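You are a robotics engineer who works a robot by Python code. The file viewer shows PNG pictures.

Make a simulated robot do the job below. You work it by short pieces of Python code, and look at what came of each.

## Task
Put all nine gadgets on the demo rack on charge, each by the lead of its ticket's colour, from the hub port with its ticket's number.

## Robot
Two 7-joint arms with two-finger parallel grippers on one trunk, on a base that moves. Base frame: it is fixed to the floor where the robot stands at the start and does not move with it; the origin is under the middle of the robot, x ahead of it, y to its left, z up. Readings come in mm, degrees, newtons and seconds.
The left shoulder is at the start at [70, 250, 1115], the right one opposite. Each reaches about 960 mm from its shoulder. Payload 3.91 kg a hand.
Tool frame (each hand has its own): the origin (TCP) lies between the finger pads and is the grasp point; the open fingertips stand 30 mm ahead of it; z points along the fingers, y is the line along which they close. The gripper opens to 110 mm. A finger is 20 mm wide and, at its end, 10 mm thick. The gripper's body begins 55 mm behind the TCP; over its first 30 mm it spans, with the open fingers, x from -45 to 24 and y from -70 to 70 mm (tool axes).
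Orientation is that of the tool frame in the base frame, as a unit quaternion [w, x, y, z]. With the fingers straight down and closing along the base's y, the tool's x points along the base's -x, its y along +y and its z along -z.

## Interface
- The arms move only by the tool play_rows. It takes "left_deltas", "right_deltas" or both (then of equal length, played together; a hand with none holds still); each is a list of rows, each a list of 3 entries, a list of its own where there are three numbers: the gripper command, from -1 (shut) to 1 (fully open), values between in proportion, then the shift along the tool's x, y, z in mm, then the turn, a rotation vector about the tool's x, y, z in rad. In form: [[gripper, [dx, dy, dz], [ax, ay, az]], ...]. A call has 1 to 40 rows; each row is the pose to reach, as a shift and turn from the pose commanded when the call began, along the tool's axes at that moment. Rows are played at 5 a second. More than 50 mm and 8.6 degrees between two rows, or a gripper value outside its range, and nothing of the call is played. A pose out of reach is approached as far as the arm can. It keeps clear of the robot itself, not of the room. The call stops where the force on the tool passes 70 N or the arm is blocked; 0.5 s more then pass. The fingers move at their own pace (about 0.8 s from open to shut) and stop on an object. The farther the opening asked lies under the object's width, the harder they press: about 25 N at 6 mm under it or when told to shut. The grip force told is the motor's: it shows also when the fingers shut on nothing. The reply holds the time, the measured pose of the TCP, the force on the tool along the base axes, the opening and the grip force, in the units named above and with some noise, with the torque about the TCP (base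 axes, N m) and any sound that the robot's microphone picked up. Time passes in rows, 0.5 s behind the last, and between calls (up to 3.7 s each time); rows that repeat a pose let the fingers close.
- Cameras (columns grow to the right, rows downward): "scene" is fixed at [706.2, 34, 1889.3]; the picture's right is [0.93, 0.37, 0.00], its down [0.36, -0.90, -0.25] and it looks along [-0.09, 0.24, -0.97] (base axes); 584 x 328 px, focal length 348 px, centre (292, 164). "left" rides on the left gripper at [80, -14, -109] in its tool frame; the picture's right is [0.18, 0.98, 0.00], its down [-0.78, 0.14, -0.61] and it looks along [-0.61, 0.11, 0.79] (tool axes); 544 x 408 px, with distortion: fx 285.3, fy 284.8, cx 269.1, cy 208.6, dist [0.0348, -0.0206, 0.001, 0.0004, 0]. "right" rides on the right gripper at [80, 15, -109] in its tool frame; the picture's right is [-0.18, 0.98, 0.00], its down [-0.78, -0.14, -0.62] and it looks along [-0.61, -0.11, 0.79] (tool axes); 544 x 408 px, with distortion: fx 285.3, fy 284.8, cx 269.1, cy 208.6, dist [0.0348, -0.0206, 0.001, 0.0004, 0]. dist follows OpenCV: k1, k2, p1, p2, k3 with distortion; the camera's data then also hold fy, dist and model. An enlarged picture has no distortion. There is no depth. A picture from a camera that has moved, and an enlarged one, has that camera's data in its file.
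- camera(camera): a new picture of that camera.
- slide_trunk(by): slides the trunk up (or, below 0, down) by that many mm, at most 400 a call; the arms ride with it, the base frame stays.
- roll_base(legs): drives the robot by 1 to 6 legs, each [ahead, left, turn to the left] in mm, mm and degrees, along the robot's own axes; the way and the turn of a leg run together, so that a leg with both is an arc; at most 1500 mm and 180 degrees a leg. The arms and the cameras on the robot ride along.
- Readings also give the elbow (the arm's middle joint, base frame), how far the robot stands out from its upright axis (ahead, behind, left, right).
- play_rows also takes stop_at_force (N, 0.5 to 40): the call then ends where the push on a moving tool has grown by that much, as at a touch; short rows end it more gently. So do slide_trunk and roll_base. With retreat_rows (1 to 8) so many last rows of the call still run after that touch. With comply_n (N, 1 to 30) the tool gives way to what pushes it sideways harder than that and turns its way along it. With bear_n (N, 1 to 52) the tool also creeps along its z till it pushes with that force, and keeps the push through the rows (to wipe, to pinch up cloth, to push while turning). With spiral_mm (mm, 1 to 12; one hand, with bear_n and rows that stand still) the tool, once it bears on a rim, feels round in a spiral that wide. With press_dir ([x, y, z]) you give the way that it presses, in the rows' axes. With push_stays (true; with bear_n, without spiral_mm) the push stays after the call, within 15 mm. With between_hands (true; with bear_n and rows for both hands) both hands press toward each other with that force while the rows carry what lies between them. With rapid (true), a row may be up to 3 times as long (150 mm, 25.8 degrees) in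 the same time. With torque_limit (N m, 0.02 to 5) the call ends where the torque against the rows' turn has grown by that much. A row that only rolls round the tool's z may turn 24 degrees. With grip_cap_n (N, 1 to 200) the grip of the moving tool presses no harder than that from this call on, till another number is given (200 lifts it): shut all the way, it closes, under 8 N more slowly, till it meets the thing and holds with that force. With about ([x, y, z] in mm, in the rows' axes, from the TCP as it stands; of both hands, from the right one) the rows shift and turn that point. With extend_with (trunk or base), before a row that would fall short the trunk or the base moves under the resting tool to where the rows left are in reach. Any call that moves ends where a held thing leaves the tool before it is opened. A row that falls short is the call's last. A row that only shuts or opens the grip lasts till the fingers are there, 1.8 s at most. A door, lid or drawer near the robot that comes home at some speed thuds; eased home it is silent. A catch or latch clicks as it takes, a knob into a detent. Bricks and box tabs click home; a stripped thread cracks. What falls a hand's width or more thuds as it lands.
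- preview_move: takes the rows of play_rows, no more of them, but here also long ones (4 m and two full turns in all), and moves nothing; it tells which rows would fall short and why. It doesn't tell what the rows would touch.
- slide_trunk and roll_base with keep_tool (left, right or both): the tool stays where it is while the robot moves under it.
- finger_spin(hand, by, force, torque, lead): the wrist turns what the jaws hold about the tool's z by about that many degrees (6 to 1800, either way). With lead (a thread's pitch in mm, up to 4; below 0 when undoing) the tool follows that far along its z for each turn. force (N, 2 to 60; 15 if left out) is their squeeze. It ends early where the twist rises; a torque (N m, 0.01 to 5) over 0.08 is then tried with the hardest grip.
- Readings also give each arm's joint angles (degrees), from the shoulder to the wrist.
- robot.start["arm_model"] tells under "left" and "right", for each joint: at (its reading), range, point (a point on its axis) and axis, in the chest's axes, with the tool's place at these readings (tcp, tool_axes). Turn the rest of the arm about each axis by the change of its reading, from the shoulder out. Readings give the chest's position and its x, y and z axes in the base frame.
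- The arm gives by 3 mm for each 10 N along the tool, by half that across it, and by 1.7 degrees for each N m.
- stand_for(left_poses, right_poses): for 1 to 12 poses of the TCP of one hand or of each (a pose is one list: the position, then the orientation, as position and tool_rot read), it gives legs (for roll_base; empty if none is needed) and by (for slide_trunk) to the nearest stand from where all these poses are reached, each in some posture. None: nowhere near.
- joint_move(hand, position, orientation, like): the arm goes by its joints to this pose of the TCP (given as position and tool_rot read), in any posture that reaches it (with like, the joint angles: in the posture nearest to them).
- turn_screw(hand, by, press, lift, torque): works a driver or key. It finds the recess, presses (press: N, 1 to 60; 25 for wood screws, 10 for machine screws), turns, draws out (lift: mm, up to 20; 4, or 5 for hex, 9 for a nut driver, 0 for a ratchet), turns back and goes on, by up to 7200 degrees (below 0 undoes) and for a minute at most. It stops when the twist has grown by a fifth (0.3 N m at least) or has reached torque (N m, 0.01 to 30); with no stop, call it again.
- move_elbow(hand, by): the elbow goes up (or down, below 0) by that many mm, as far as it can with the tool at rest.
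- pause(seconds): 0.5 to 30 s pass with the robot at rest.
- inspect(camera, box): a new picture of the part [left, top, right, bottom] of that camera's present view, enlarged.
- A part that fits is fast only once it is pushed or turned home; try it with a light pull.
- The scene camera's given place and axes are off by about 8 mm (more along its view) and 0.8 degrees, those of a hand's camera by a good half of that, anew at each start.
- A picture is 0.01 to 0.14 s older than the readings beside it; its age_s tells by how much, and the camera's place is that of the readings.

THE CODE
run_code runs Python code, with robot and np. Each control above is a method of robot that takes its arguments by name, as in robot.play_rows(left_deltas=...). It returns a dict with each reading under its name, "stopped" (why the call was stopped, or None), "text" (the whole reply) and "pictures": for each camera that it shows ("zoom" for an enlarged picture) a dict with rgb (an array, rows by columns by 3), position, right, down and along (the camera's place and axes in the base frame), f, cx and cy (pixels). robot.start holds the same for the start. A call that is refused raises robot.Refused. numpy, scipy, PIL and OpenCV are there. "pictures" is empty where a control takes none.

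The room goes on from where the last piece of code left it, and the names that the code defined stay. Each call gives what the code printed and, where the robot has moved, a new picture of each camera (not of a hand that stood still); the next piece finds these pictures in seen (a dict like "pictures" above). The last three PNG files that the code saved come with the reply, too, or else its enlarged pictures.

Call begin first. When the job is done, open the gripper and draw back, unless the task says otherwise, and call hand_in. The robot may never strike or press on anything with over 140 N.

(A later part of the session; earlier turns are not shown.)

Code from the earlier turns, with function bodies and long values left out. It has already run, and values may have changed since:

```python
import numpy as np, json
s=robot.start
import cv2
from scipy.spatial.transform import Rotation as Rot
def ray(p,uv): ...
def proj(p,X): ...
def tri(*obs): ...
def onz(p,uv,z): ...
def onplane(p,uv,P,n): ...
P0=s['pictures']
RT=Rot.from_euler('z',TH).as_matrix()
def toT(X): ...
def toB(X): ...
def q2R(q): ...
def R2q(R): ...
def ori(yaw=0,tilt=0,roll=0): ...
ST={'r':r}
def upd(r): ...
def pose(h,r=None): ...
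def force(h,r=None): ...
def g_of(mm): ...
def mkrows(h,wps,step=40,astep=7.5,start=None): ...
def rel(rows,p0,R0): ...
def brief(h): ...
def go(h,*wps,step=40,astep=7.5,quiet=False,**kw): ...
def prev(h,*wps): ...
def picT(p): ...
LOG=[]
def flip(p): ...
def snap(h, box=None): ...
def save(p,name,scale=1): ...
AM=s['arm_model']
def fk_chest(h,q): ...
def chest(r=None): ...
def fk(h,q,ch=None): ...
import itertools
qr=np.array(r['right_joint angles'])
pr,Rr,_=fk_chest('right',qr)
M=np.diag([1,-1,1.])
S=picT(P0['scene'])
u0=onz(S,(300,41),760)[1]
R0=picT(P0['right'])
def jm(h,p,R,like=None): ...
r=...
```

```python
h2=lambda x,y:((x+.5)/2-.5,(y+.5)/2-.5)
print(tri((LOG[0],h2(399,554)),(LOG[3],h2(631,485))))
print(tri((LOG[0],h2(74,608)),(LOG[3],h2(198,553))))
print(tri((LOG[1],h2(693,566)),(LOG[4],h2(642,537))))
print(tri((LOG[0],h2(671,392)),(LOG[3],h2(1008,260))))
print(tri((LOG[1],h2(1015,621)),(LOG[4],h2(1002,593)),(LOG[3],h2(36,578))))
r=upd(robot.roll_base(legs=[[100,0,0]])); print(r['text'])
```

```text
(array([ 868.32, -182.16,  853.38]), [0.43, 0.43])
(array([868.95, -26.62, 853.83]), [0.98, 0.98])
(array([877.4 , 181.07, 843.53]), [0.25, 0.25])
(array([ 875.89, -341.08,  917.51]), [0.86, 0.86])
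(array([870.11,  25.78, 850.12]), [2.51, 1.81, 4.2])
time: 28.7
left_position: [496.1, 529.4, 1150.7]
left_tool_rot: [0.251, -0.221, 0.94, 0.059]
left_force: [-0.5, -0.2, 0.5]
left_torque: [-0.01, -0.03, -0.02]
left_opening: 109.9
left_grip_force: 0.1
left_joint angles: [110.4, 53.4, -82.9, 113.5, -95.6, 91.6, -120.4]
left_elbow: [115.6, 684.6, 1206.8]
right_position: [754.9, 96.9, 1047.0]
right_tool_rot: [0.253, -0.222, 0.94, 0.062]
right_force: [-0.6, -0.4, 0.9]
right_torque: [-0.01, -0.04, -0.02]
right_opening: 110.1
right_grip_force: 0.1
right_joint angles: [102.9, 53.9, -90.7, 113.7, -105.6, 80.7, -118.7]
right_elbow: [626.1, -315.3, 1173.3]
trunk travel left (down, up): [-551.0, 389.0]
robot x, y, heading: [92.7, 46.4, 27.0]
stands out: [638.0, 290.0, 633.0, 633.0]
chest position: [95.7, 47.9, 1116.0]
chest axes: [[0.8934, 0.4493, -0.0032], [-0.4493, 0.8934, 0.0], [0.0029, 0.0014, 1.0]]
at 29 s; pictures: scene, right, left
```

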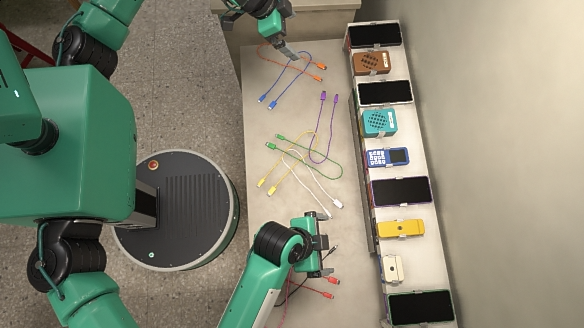

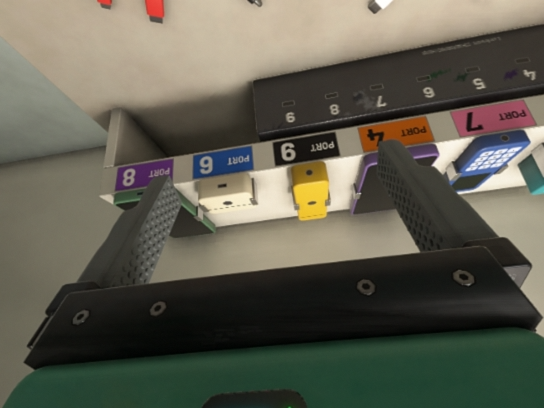

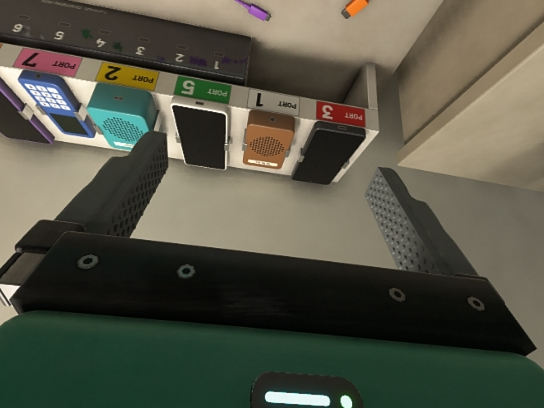

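```python
CAL={'left':[],'right':[]}
views=[([760,-380,960],(0,35,0)),([770,-280,950],(-25,35,0)),([750,-200,940],(25,35,0)),([780,-130,950],(0,35,22)),([780,-80,950],(0,35,-22)),
       ([720,-60,1000],(-30,15,0)),([720,-40,1000],(30,15,0)),([770,20,940],(0,45,0)),([760,-50,990],(0,0,0)),([680,-150,960],(0,40,0)),([760,-250,1000],(0,5,0))]
go('left',([600,330,1120],ori(0,30)),quiet=True)
for p,o in views:
    r=go('right',(p,ori(*o)),quiet=True); upd(robot.pause(seconds=0.5))
    if r['stopped'] or 'out of reach' in r['text']: print(p,o,r['stopped'],r['text'][-300:])
    CAL['right'].append(snap('right'))
go('right',([600,-330,1120],ori(0,30)),quiet=True)
for p,o in views:
    p=[p[0],-p[1]*0.85-10,p[2]];o=(-o[0],o[1],-o[2])
    r=go('left',(p,ori(*o)),quiet=True); upd(robot.pause(seconds=0.5))
    if r['stopped'] or 'out of reach' in r['text']: print(p,o,r['stopped'],r['text'][-300:])
    CAL['left'].append(snap('left'))
def mosaic(ims,nc):
    ims=list(ims)
    H=max(i.shape[0] for i in ims);W=max(i.shape[1] for i in ims)
    ims=[np.pad(i,((0,H-i.shape[0]),(0,W-i.shape[1]),(0,0))) for i in ims]
    while len(ims)%nc: ims.append(np.zeros_like(ims[0]))
    return np.vstack([np.hstack(ims[i:i+nc]) for i in range(0,len(ims),nc)])
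save(mosaic([p['rgb'][110:] for p in CAL['right']],3),'a.png')
save(mosaic([p['rgb'][110:] for p in CAL['left']],3),'b.png')
```

```text
at 81 s; pictures: scene, right, left, a.png, b.png
```

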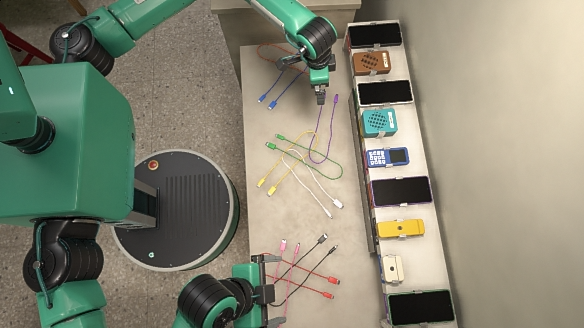

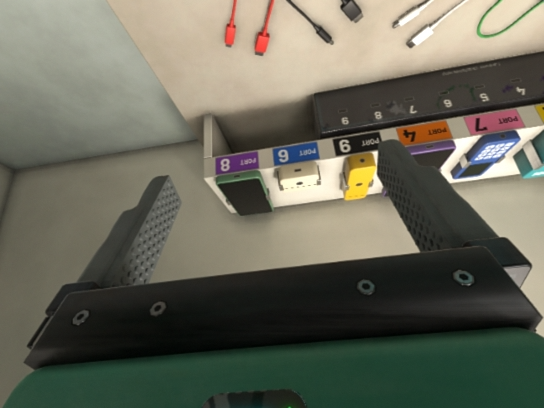

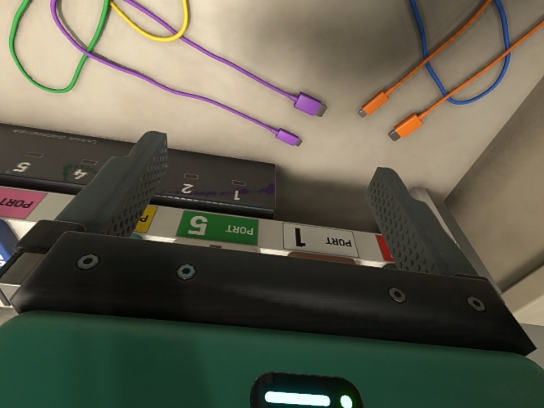

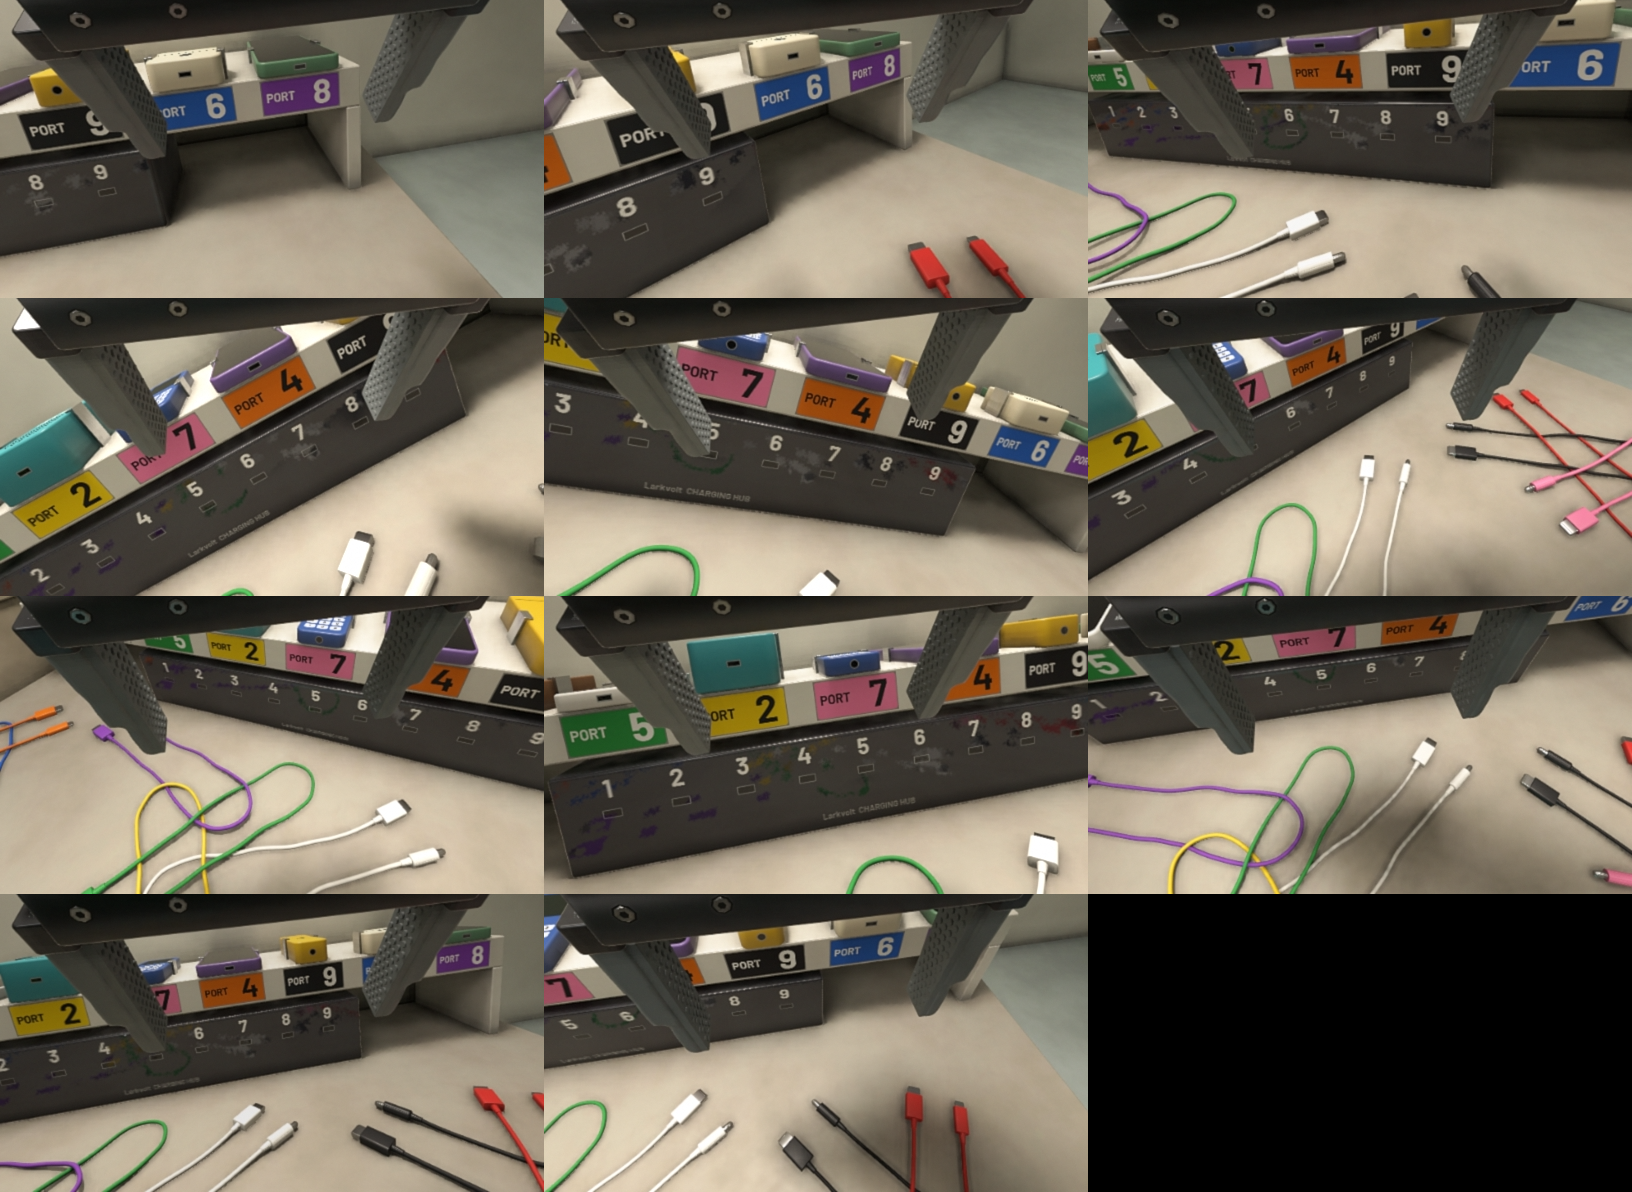

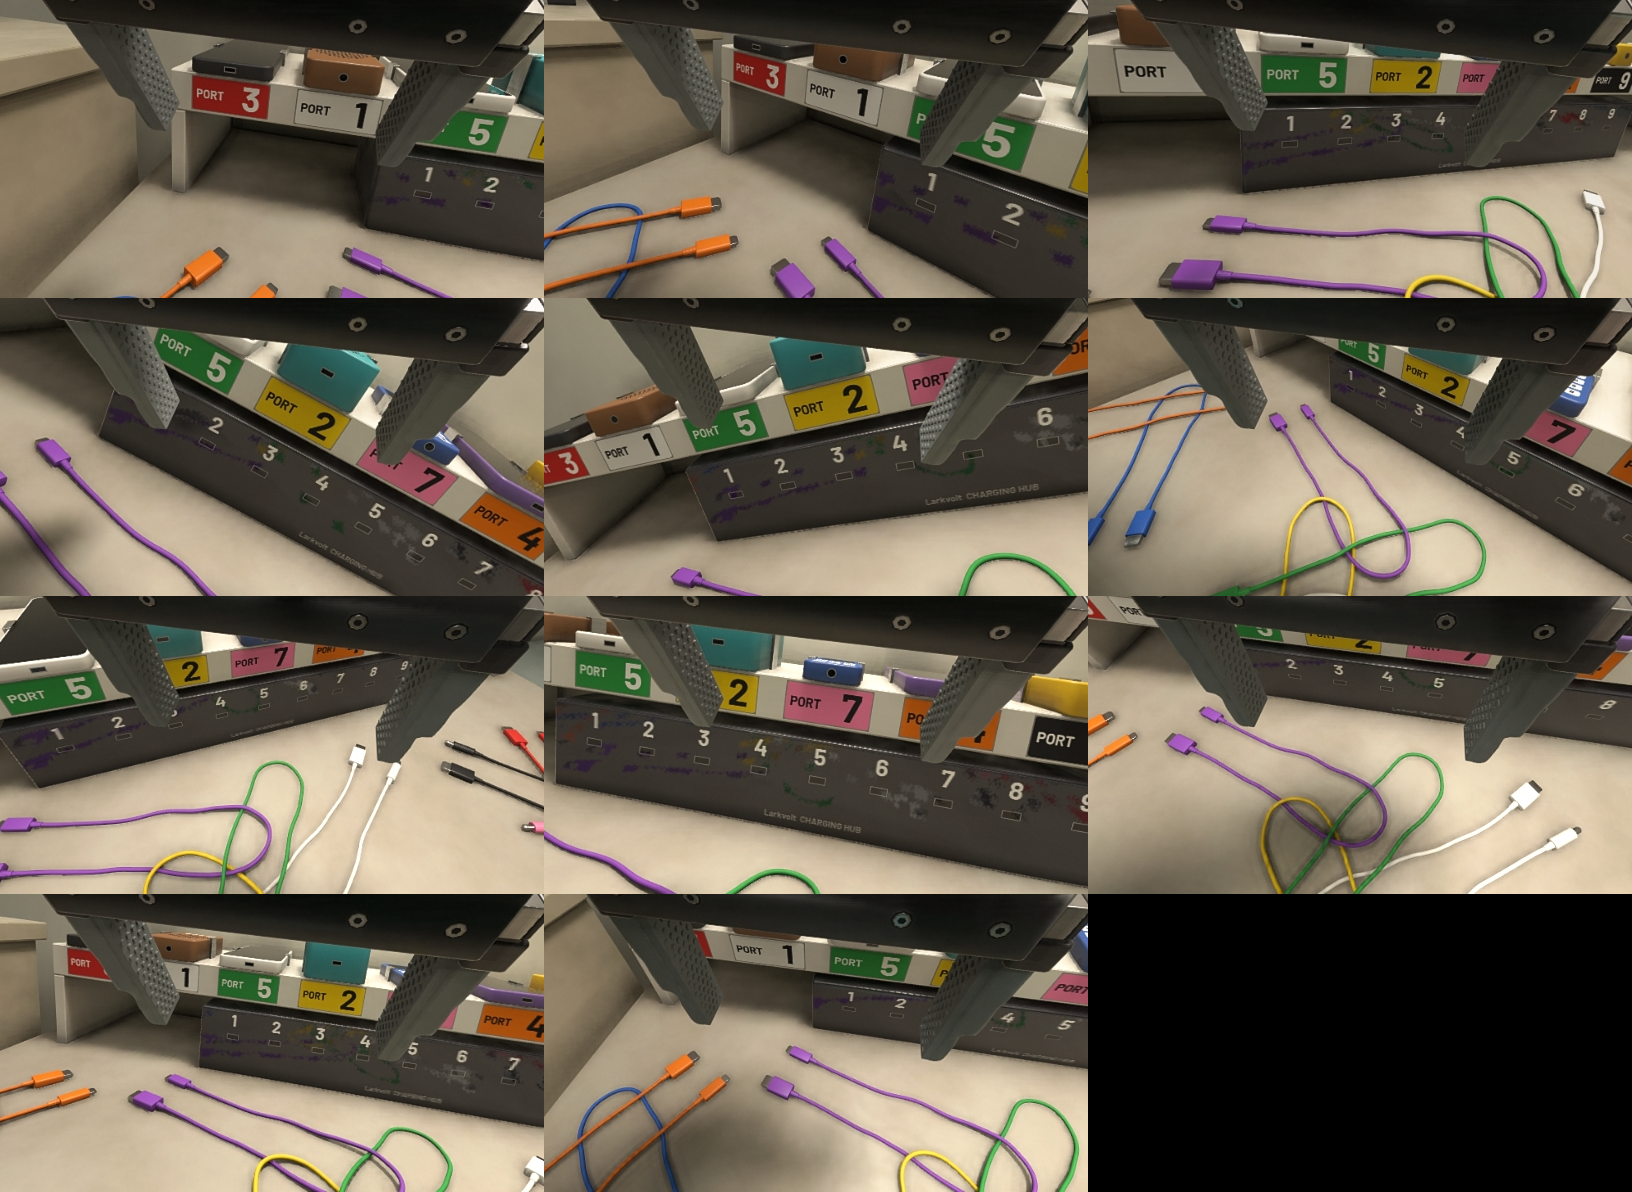

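```python
def rect(p,O,ex,ey,W,H,res,ret_mask=False):
    # image: col along ex, row along ey, top-left O
    xs=(np.arange(int(round(W/res))))*res; ys=(np.arange(int(round(H/res))))*res
    X=np.array(O,float)+xs[None,:,None]*np.array(ex,float)+ys[:,None,None]*np.array(ey,float)
    uv=proj(p,X).astype(np.float32)
    d=X-p['position']; dz=d@p['along']; bad=(dz<10)|(np.abs(d@p['right'])>1.2*dz)|(np.abs(d@p['down'])>1.0*dz)
    uv[bad]=-100
    im=cv2.remap(p['rgb'],uv[...,0],uv[...,1],cv2.INTER_CUBIC,borderMode=cv2.BORDER_CONSTANT)
    if ret_mask: return im,uv
    return im
def front(p,n,u0,u1,z0,z1,res=0.5,grid=None):
    im=rect(p,[n,u1,z1],[0,-1,0],[0,0,-1],u1-u0,z1-z0,res)
    if grid:
        im=im.copy()
        for u in np.arange(np.ceil(u0/grid)*grid,u1,grid):
            x=int(round((u1-u)/res)); cv2.line(im,(x,0),(x,8),(0,255,255),1); cv2.putText(im,'%g'%u,(x-12,20),0,0.4,(0,255,255),1)
        for z in np.arange(np.ceil(z0/grid)*grid,z1,grid):
            y=int(round((z1-z)/res)); cv2.line(im,(0,y),(8,y),(0,255,255),1); cv2.putText(im,'%g'%z,(10,y+4),0,0.4,(0,255,255),1)
    return im
save(np.vstack([front(p,873,-520,480,780,980,0.6,50) for p in [CAL['right'][0],CAL['right'][7],CAL['left'][7],CAL['left'][0]]]),'a.png')
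```

```text
at 81 s; pictures: a.png
```

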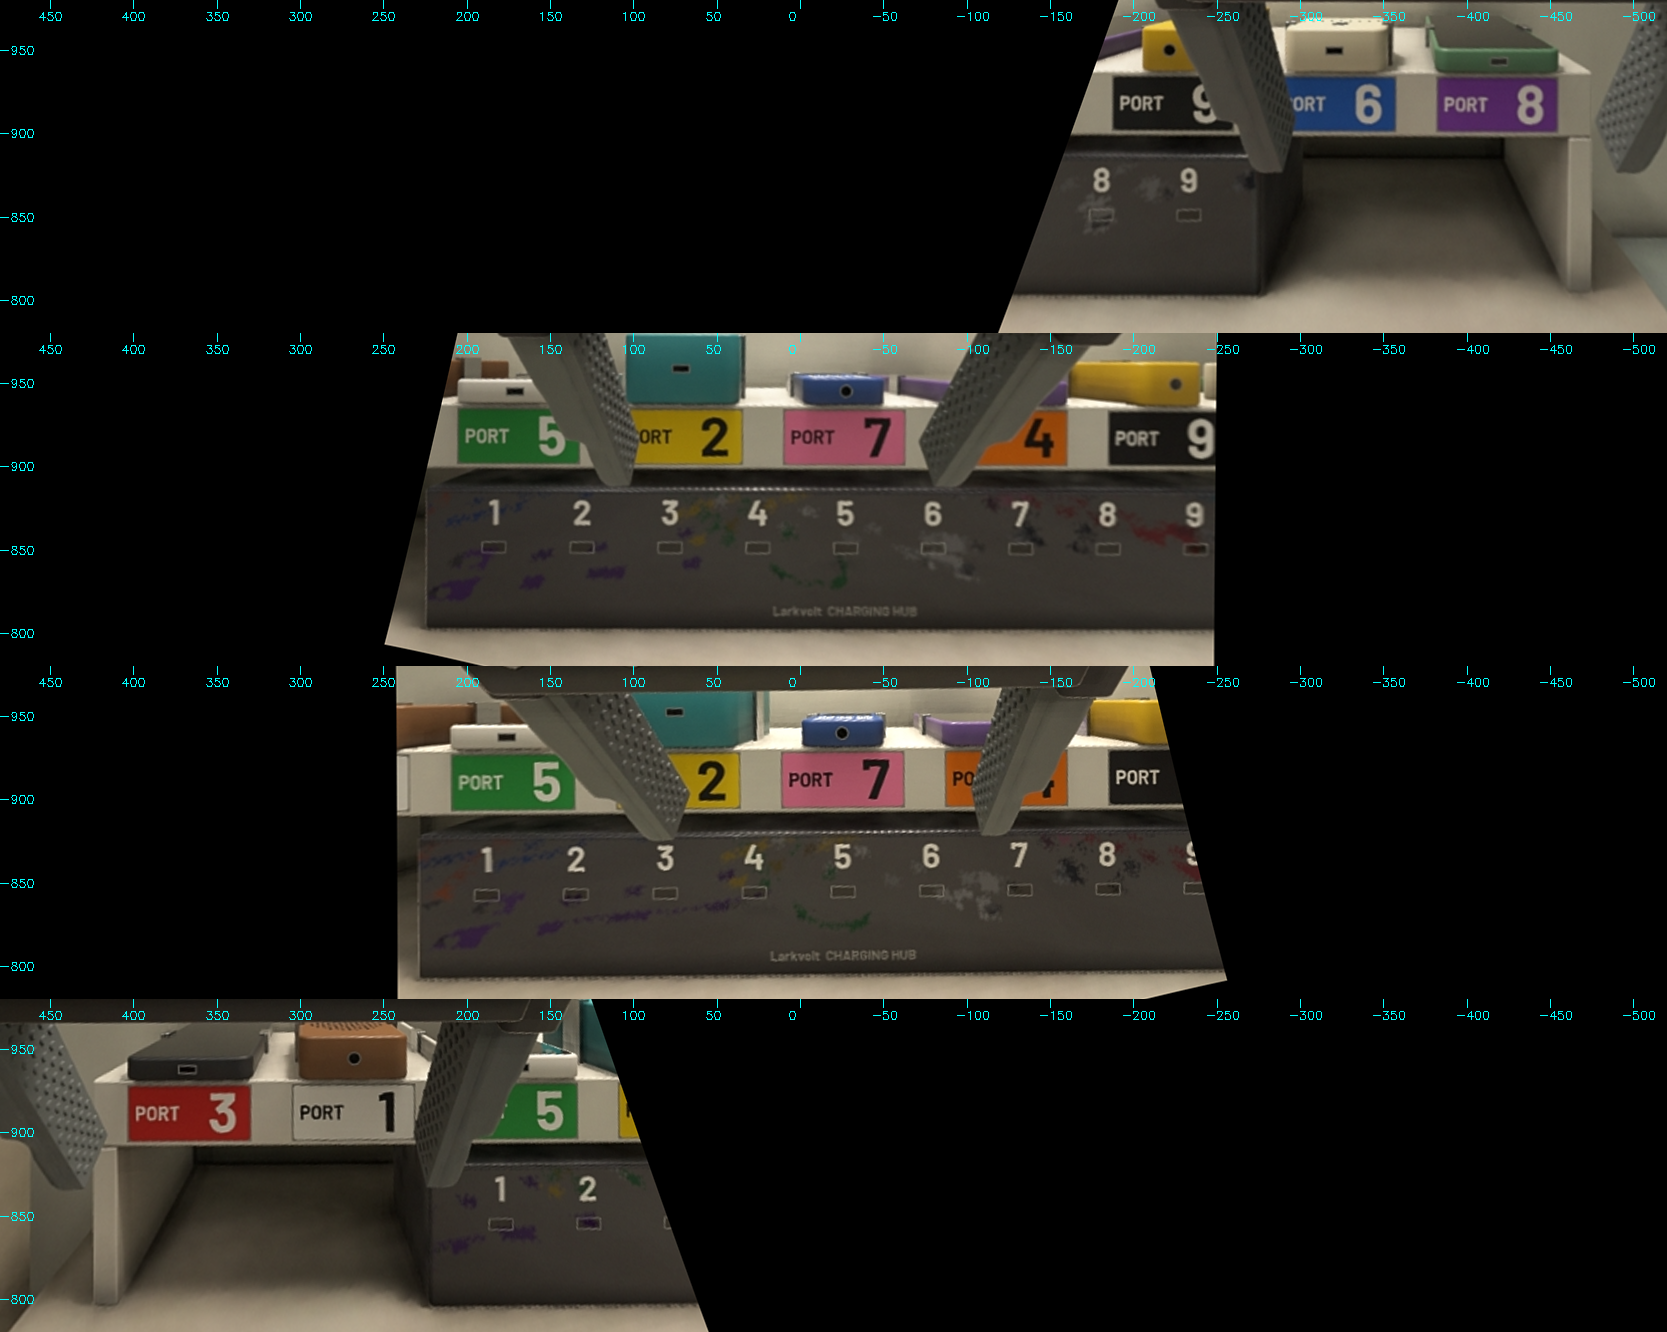

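```python
from scipy.optimize import least_squares
MASK={}
polys={'right':[[(0,0),(0,190),(30,295),(80,350),(240,322),(800,258),(965,258),(1045,140),(1088,70),(1088,0)],[(80,340),(250,308),(342,465),(338,544),(285,544),(200,488)],[(785,243),(940,245),(853,398),(788,472),(742,472),(717,410)]],
'left':[[(0,0),(0,130),(108,266),(290,278),(830,348),(940,384),(1044,374),(1088,270),(1088,0)],[(122,262),(293,272),(366,428),(337,490),(302,486),(200,388)],[(822,340),(984,370),(878,508),(802,562),(748,556),(746,478)]]}
for h in polys:
    m=np.zeros((816,1088),np.uint8)
    for pl in polys[h]: cv2.fillPoly(m,[np.array(pl,np.int32)],255)
    MASK[h]=cv2.resize(m,(544,408),interpolation=cv2.INTER_AREA)>0
HE={'left':np.zeros(6),'right':np.zeros(6)}
def corr(p,d=None):
    # apply hand-eye correction (expressed in tool frame) to raw camera pose
    if p['cam']=='scene': return p
    d=HE[p['cam']] if d is None else d
    Rt=p['tcp'][1]; dR=Rt@Rot.from_rotvec(d[3:]).as_matrix()@Rt.T
    q=dict(p); q['position']=p['raw']['position']+Rt@d[:3]
    for k in('right','down','along'): q[k]=dR@p['raw'][k]
    return q
COL=['red','white','green','yellow','pink','orange','black','blue','purple']
PORTN=dict(zip(COL,[3,1,5,2,7,4,9,6,8]))
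LM={};SZ={}
for i in range(9):
    u=182.5-52*i
    LM['hd%d'%(i+1)]=np.array([871,u,871.]);SZ['hd%d'%(i+1)]=(16,20)
    LM['hp%d'%(i+1)]=np.array([871,u,851.]);SZ['hp%d'%(i+1)]=(19,12)
    u=366.5-98.2*i;c=COL[i]
    LM['td'+c]=np.array([876,u-20,917.]);SZ['td'+c]=(22,28)
    LM['tp'+c]=np.array([876,u+18,917.]);SZ['tp'+c]=(32,16)
    LM['s'+c]=np.array([876,u,[943,950,944,958,944,943,950,950,943][i]*1.]);SZ['s'+c]=(16,11)
RES=0.25
def patch(p,X,w,hh,res=RES):
    W=2*round(w/2/res)+1;H=2*round(hh/2/res)+1
    im,uv=rect(p,[X[0],X[1]+(W-1)/2*res,X[2]+(H-1)/2*res],[0,-1,0],[0,0,-1],W*res,H*res,res,True)
    return cv2.cvtColor(im,cv2.COLOR_RGB2GRAY).astype(np.float32),uv
def visible(p,uv):
    H,W=p['rgb'].shape[:2]
    if uv.min()<1 or uv[...,0].max()>W-2 or uv[...,1].max()>H-2: return False
    if 'dist' not in p: return True
    return not MASK[p['cam']][uv[...,1].round().astype(int),uv[...,0].round().astype(int)].any()
def subpix(m):
    _,v,_,(x,y)=cv2.minMaxLoc(m)
    if x in(0,m.shape[1]-1) or y in (0,m.shape[0]-1): return 0,x,y
    dx=(m[y,x-1]-m[y,x+1])/(2*(m[y,x-1]-2*m[y,x]+m[y,x+1])); dy=(m[y-1,x]-m[y+1,x])/(2*(m[y-1,x]-2*m[y,x]+m[y+1,x]))
    return v,x+dx,y+dy
def match(p,k,T,srch,thr=0.7):
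    X=LM[k];w,hh=SZ[k]
    im,_=patch(p,X,w+2*srch,hh+2*srch)
    m=cv2.matchTemplate(im,T,cv2.TM_CCOEFF_NORMED); v,x,y=subpix(m)
    if v<thr: return None
    Y=X+np.array([0,-(x-(m.shape[1]-1)/2)*RES,-(y-(m.shape[0]-1)/2)*RES])
    if not visible(p,patch(p,Y,w,hh)[1]): return None
    return proj(p,Y),v
ALL=CAL['right']+CAL['left']
TEMPL={}
def make_templates(keys):
    for k in keys:
        best=None
        for p0 in ALL:
            p=corr(p0);T,uv=patch(p,LM[k],*SZ[k])
            if not visible(p,uv): continue
            d=LM[k]-p['position'];sc=(d[0]/np.linalg.norm(d))**2/np.linalg.norm(d)
            if best is None or sc>best[0]: best=(sc,T)
        if best: TEMPL[k]=best[1]
def collect(keys,srch):
    O=[]
    for j,p0 in enumerate(ALL):
        p=corr(p0)
        for k in keys:
            if k not in TEMPL: continue
            d=LM[k]-p['position']
            if d[0]/np.linalg.norm(d)<0.55 or np.linalg.norm(d)>420: continue
            m=match(p,k,TEMPL[k],srch)
            if m: O.append((j,k,m[0]))
    return O
def BA(O):
    from collections import Counter
    cnt=Counter(k for _,k,_ in O); keys=[k for k in cnt if cnt[k]>=3]; O=[o for o in O if o[1] in keys]
    idx={k:i for i,k in enumerate(keys)}
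    by={}
    for j,k,uv in O: by.setdefault(j,[]).append((idx[k],uv))
    by={j:(np.array([a for a,_ in v]),np.array([b for _,b in v])) for j,v in by.items()}
    def f(x):
        he={'left':x[:6],'right':x[6:12]};X=x[12:].reshape(-1,3)
        return np.concatenate([(proj(corr(ALL[j],he[ALL[j]['cam']]),X[ii])-uv).ravel() for j,(ii,uv) in by.items()])
    x0=np.concatenate([HE['left'],HE['right']]+[LM[k] for k in keys])
    sol=least_squares(f,x0,loss='soft_l1',f_scale=0.4,x_scale=np.array([1,1,1,.005,.005,.005]*2+[1]*(3*len(keys))))
    HE['left']=sol.x[:6];HE['right']=sol.x[6:12]
    for k in keys: LM[k]=sol.x[12:].reshape(-1,3)[idx[k]]
    res=f(sol.x).reshape(-1,2);print(len(O),'median',np.median(np.linalg.norm(res,axis=1)))
    i=0;out=[]
    for j,(ii,uv) in by.items(): out.append((j,len(ii),np.median(res[i:i+len(ii)],0).round(2).tolist()));i+=len(ii)
    print(out)
    for h in HE: print(h,HE[h][:3],np.degrees(HE[h][3:]))
keys=[k for k in LM if k[:2] in('hd','td','tp')]
make_templates(keys);BA(collect(keys,12))
make_templates(keys);BA(collect(keys,4))
for k in keys: print(k,LM[k])
```

```text
code15:6: RuntimeWarning: overflow encountered in cast
  uv=proj(p,X).astype(np.float32)
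178 median 0.4333428467093441
[(0, 4, [-1.55, -1.05]), (1, 4, [0.24, 0.41]), (2, 9, [-0.27, 0.2]), (3, 11, [-0.08, 0.14]), (4, 11, [-0.27, -0.02]), (5, 9, [0.4, 0.56]), (6, 8, [0.06, -0.65]), (7, 13, [-0.18, -0.07]), (8, 4, [1.08, 0.34]), (9, 11, [0.54, -0.23]), (10, 6, [0.48, -0.53]), (11, 6, [0.19, -0.31]), (12, 4, [0.26, 1.7]), (13, 8, [-0.05, -0.38]), (14, 11, [-0.38, 0.02]), (15, 11, [-0.18, -0.08]), (16, 7, [1.42, 0.63]), (17, 10, [-0.03, -0.07]), (18, 11, [0.45, 0.01]), (19, 4, [0.26, 0.45]), (20, 10, [-0.0, 0.02]), (21, 6, [-0.66, -0.11])]
left [-3.79  0.08  3.22] [ 0.17 -0.33  0.57]
right [1.81 0.33 5.85] [ 0.49 -0.44  0.02]
179 median 0.4553729067328224
[(0, 4, [-1.44, -1.0]), (1, 4, [0.26, 0.43]), (2, 9, [-0.27, 0.21]), (3, 11, [-0.09, 0.15]), (4, 11, [-0.3, -0.01]), (5, 9, [0.37, 0.59]), (6, 9, [0.11, -0.57]), (7, 13, [-0.16, -0.08]), (8, 4, [1.07, 0.36]), (9, 11, [0.57, -0.19]), (10, 7, [0.48, -0.62]), (11, 6, [0.19, -0.3]), (12, 4, [0.25, 1.72]), (13, 8, [-0.08, -0.38]), (14, 11, [-0.39, 0.01]), (15, 10, [-0.17, -0.13]), (16, 7, [1.4, 0.63]), (17, 10, [-0.02, -0.08]), (18, 11, [0.45, 0.03]), (19, 4, [0.25, 0.45]), (20, 10, [-0.0, 0.01]), (21, 6, [-0.68, -0.05])]
left [-3.76  0.05  3.22] [ 0.17 -0.33  0.57]
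right [1.96 0.19 5.87] [ 0.46 -0.47  0.03]
hd1 [873.83 177.96 873.87]
tdred [879.36 344.14 919.46]
tpred [876.  384.5 917. ]
hd2 [873.69 131.28 870.28]
tdwhite [878.26 246.53 919.02]
tpwhite [878.58 284.08 919.  ]
hd3 [873.54  76.55 867.75]
tdgreen [877.86 148.29 919.46]
tpgreen [877.31 183.29 919.49]
hd4 [873.17  25.04 868.12]
tdyellow [876.77  50.37 914.01]
tpyellow [876.92  89.27 919.62]
hd5 [873.35 -28.26 874.24]
tdpink [876.63 -49.08 919.76]
tppink [876.13 -11.38 919.87]
hd6 [873.05 -79.53 874.15]
tdorange [ 877.39 -144.64  913.46]
tporange [ 876.56 -106.97  913.56]
hd7 [ 872.87 -129.74  867.05]
tdblack [ 875.49 -244.86  915.14]
tpblack [ 877.32 -204.86  913.28]
hd8 [ 873.55 -184.05  865.07]
tdblue [ 876.76 -342.5   915.71]
tpblue [ 875.5  -304.6   913.36]
hd9 [ 873.24 -233.95  867.65]
tdpurple [ 876.  -439.1  917. ]
tppurple [ 876.  -401.1  917. ]
at 81 s; pictures: none, as the robot has not moved
```

```python
import warnings; warnings.filterwarnings('ignore')
_snap=snap
def snap(h,box=None): return corr(_snap(h,box))
def zoom(h,X,half=45,ref=None):
    ref=ref or snap(h)
    u,v=proj(ref,X); w=half; hh=half*0.75
    u=np.clip(u,w,544-w);v=np.clip(v,hh,408-hh)
    return snap(h,[u-w,v-hh,u+w,v+hh])
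ZT=800.
def top(p,n0,n1,u0,u1,z=None,res=0.5,grid=None):
    z=ZT+3 if z is None else z
    im=rect(p,[n1,u1,z],[0,-1,0],[-1,0,0],u1-u0,n1-n0,res)
    if grid: im=topgrid(im,n0,n1,u0,u1,res,grid)
    return im
def topgrid(im,n0,n1,u0,u1,res,grid):
    im=im.copy()
    for u in np.arange(np.ceil(u0/grid)*grid,u1,grid):
        x=int(round((u1-u)/res)); cv2.line(im,(x,0),(x,8),(0,0,255),1); cv2.putText(im,'%g'%u,(x-12,20),0,0.4,(0,0,255),1)
        for n in np.arange(np.ceil(n0/grid)*grid,n1,grid): cv2.circle(im,(x,int(round((n1-n)/res))),1,(0,0,255),-1)
    for n in np.arange(np.ceil(n0/grid)*grid,n1,grid):
        y=int(round((n1-n)/res)); cv2.line(im,(0,y),(8,y),(0,0,255),1); cv2.putText(im,'%g'%n,(10,y+4),0,0.4,(0,0,255),1)
    return im
def settle(t=0.5): return upd(robot.pause(seconds=t))
SV=[]
for u in (330,60):
    go('left',([690,u,990],ori(0,-15)),quiet=True);settle();SV.append(snap('left'))
go('left',([650,300,1080],ori(0,10)),quiet=True)
for u in (-100,-330):
    go('right',([690,u,990],ori(0,-15)),quiet=True);settle();SV.append(snap('right'))
save(top(SV[0],490,860,130,500,res=0.4,grid=50),'a.png')
save(top(SV[1],490,860,-180,260,res=0.4,grid=50),'b.png')
save(top(SV[3],490,860,-520,-120,res=0.4,grid=50),'c.png')
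```

```text
at 93 s; pictures: scene, right, left, a.png, b.png, c.png
```

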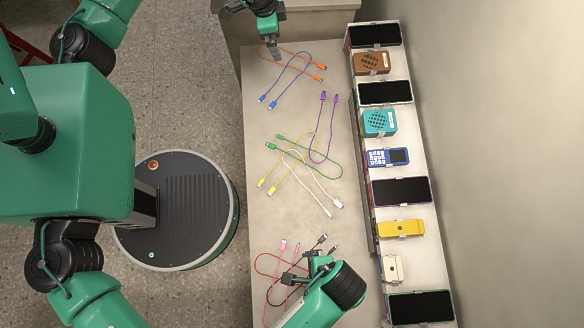

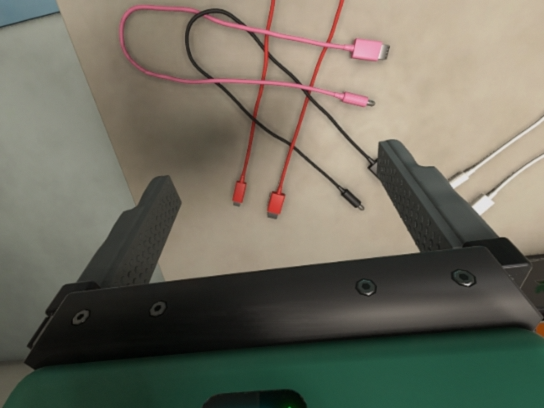

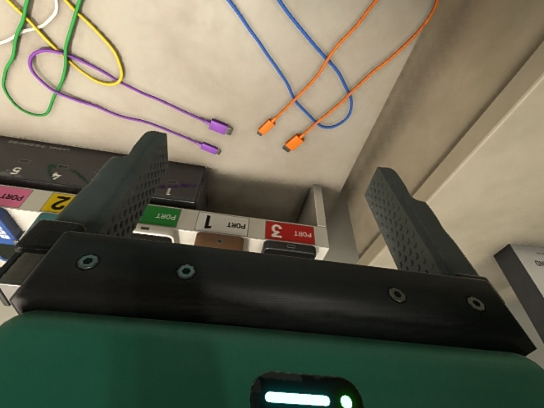

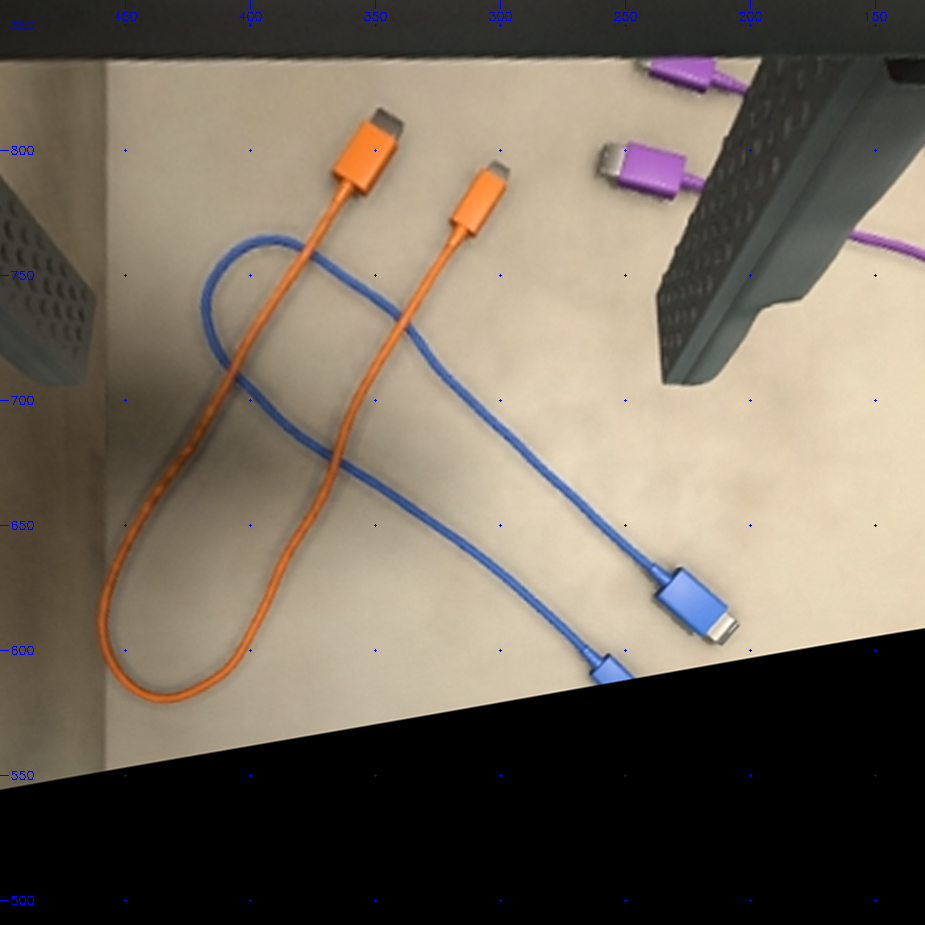

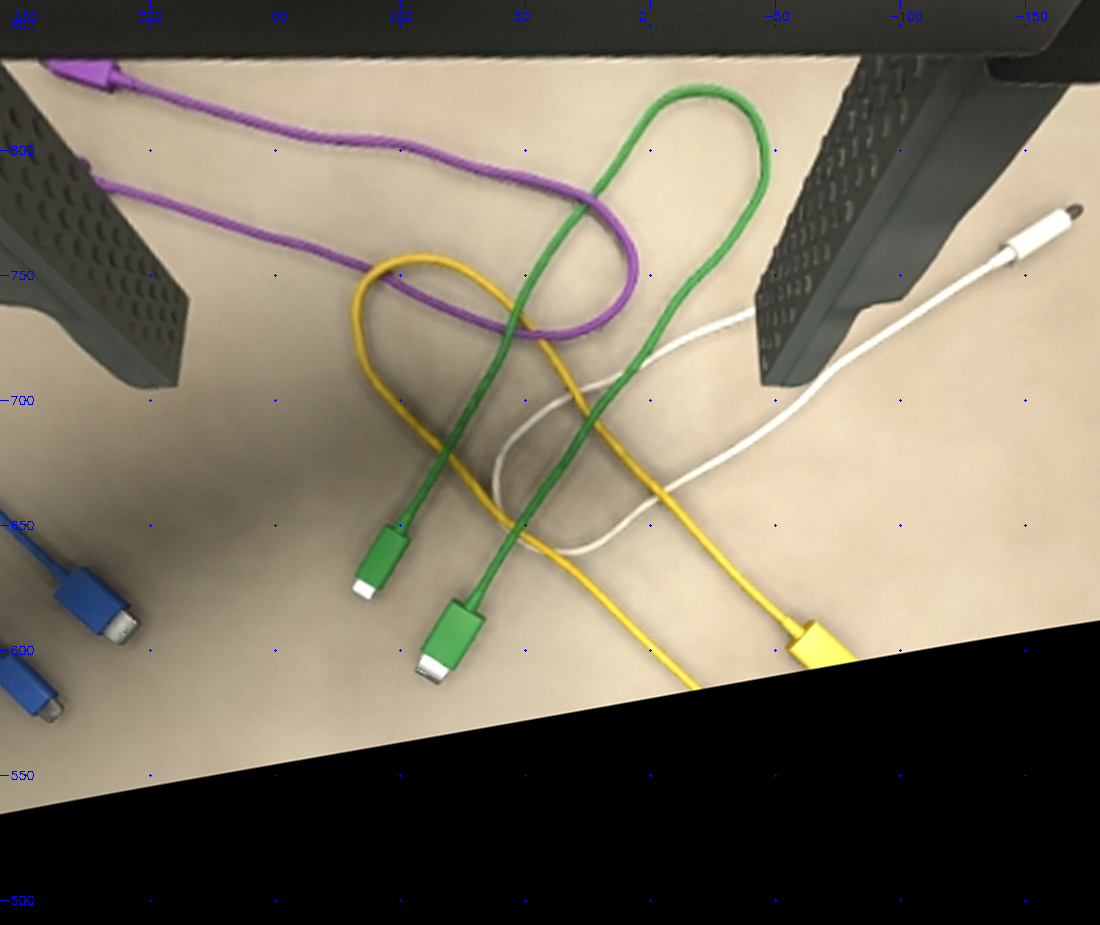

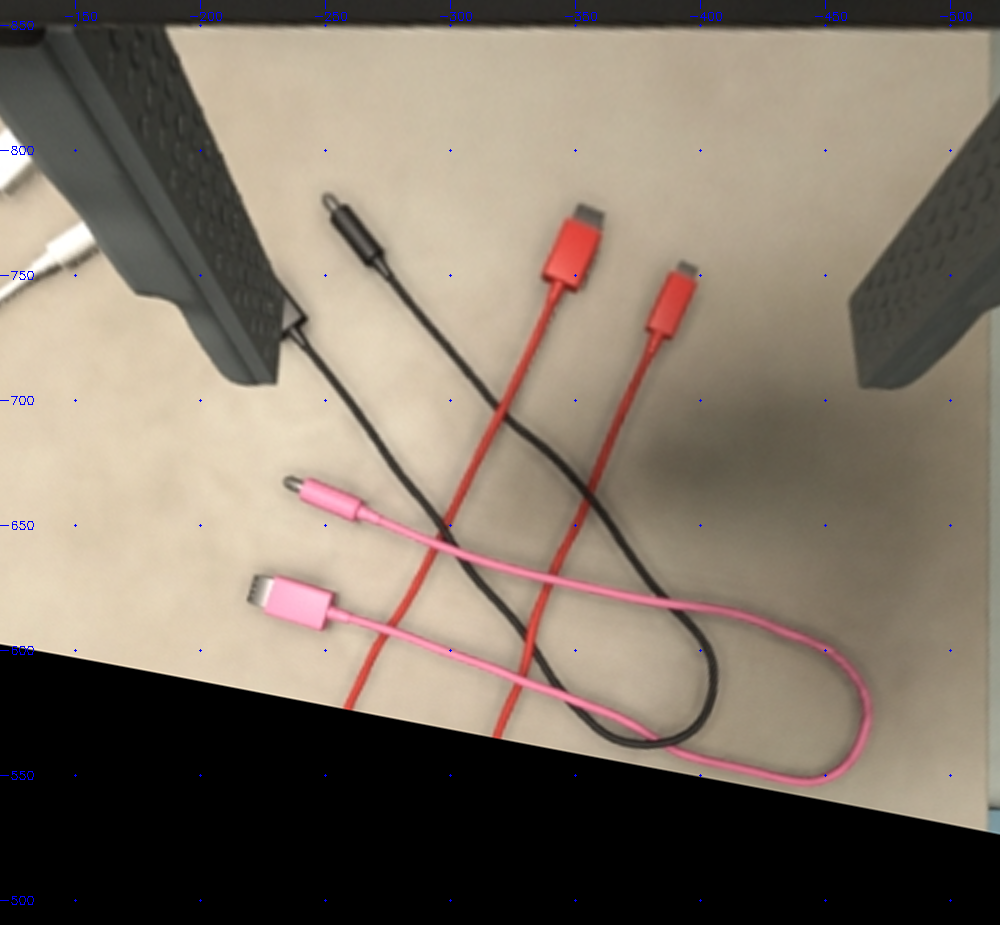

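```python
ref=snap('right')
zs=[zoom('right',X,45,ref) for X in ([680,-335,803],[620,-310,803],[580,-365,803],[620,-235,803],[665,-248,803],[750,-370,803])]
save(mosaic([z['rgb'] for z in zs],3),'a.png')
```

```text
at 93 s; pictures: a.png
```

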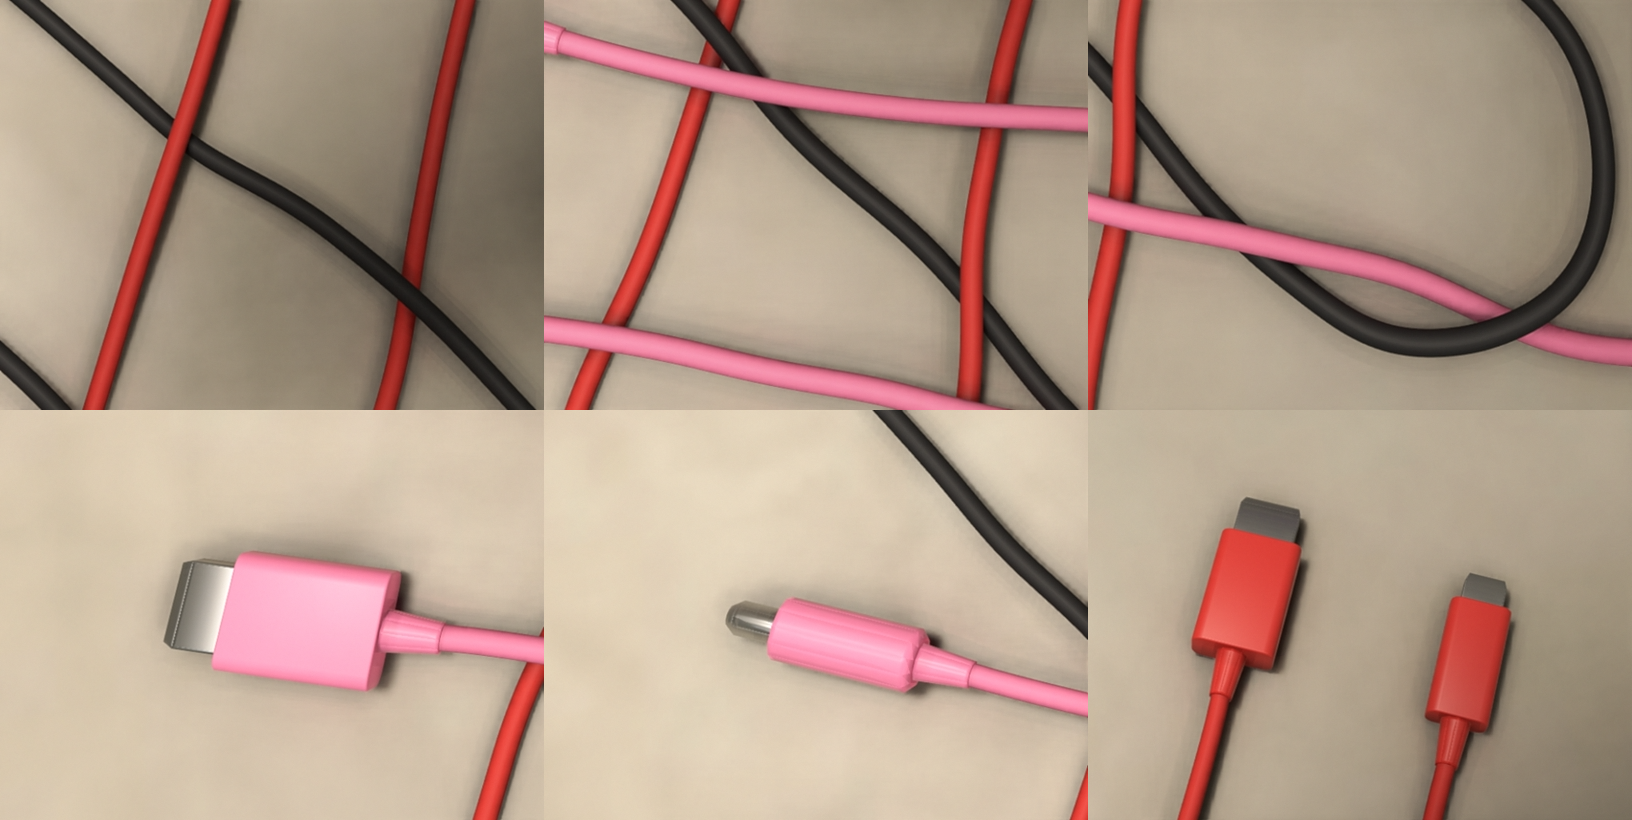

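```python
def fine(h,p,R,tol=0.3,n=3,grip=None):
    for i in range(n):
        p0,R0=pose(h)
        e=np.linalg.norm(p0-p); a=np.degrees(np.linalg.norm(Rot.from_matrix(R0.T@R).as_rotvec()))
        if e<tol and a<0.25: break
        r=go(h,(p,R,grip),(p,R),quiet=True)
        if r['stopped']: break
    return pose(h)[0]-p
def touch(h,d,f=4,step=2):
    p,R=pose(h)
    r=go(h,(p+np.array(d,float),R),step=step,stop_at_force=f)
    settle(); brief(h); return r
go('right',([655,-140,860],ori(0,0),0))
print(fine('right',np.array([655,-140,845]),ori(0,0)))
touch('right',[0,0,-25])
go('right',([655,-140,860],ori(0,0)),([645,-140,860],ori(0,30)))
print(fine('right',np.array([645,-140,845]),ori(0,30)))
touch('right',[0,0,-25])
go('right',([645,-140,860],ori(0,30)))
```

```text
right t 94.6 p [ 657.25 -137.62  861.5 ] z [-0. -0. -1.] y [-0.  1. -0.] F [-0.04 -0.54 -1.  ] open 0.0 gf 19.2 elb [ 503. -474. 1089.] stop None
    ["right joints allow a turn about the tool's z of: [280.0, -60.0]"]
[0.24 0.14 0.1 ]
right t 98.9 p [ 654.16 -138.43  829.7 ] z [-0.    0.01 -1.  ] y [-0.    1.    0.01] F [0.58 0.27 0.8 ] open 0.0 gf 19.5 elb [ 500. -475. 1069.] stop stopped in row 10 (right hand): the force on the tool changed by as much as was asked; the commanded pose now lies on the row's line, as far along as the tool got
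    ["right joints allow a turn about the tool's z of: [290.0, -60.0]", "stopped in row 10 (right hand): the force on the tool changed by as much as was asked; the commanded pose now lies on the row's line, as far along as the tool got"]
right t 99.4 p [ 654.25 -138.47  829.8 ] z [-0.    0.01 -1.  ] y [-0.    1.    0.01] F [-0.63  0.09  0.  ] open 0.0 gf 19.5 elb [ 500. -475. 1069.] stop None
right t 100.9 p [ 645.44 -139.56  859.9 ] z [ 0.5  -0.01 -0.87] y [ 0.01  1.   -0.  ] F [-0.    0.22  0.6 ] open 0.0 gf 19.6 elb [ 479. -501. 1077.] stop None
    ["right joints allow a turn about the tool's z of: [310.0, -110.0]"]
[ 0.09 -1.39  0.  ]
right t 105.0 p [ 645.89 -142.91  831.  ] z [ 0.5   0.   -0.86] y [-0.  1.  0.] F [-0.36  0.85  0.5 ] open 0.0 gf 19.6 elb [ 478. -501. 1059.] stop stopped in row 10 (right hand): the force on the tool changed by as much as was asked; the commanded pose now lies on the row's line, as far along as the tool got
    ["right joints allow a turn about the tool's z of: [310.0, -110.0]", "stopped in row 10 (right hand): the force on the tool changed by as much as was asked; the commanded pose now lies on the row's line, as far along as the tool got"]
right t 105.5 p [ 645.98 -142.96  831.  ] z [ 0.5   0.   -0.86] y [-0.  1.  0.] F [0.04 0.09 0.  ] open 0.0 gf 19.9 elb [ 478. -501. 1059.] stop None
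right t 106.1 p [ 645.22 -140.23  860.3 ] z [ 0.5   0.   -0.87] y [0. 1. 0.] F [-0.31 -0.4   0.6 ] open 0.0 gf 19.7 elb [ 481. -503. 1074.] stop None
    ["right joints allow a turn about the tool's z of: [310.0, -110.0]"]
at 106 s; pictures: scene, right
```

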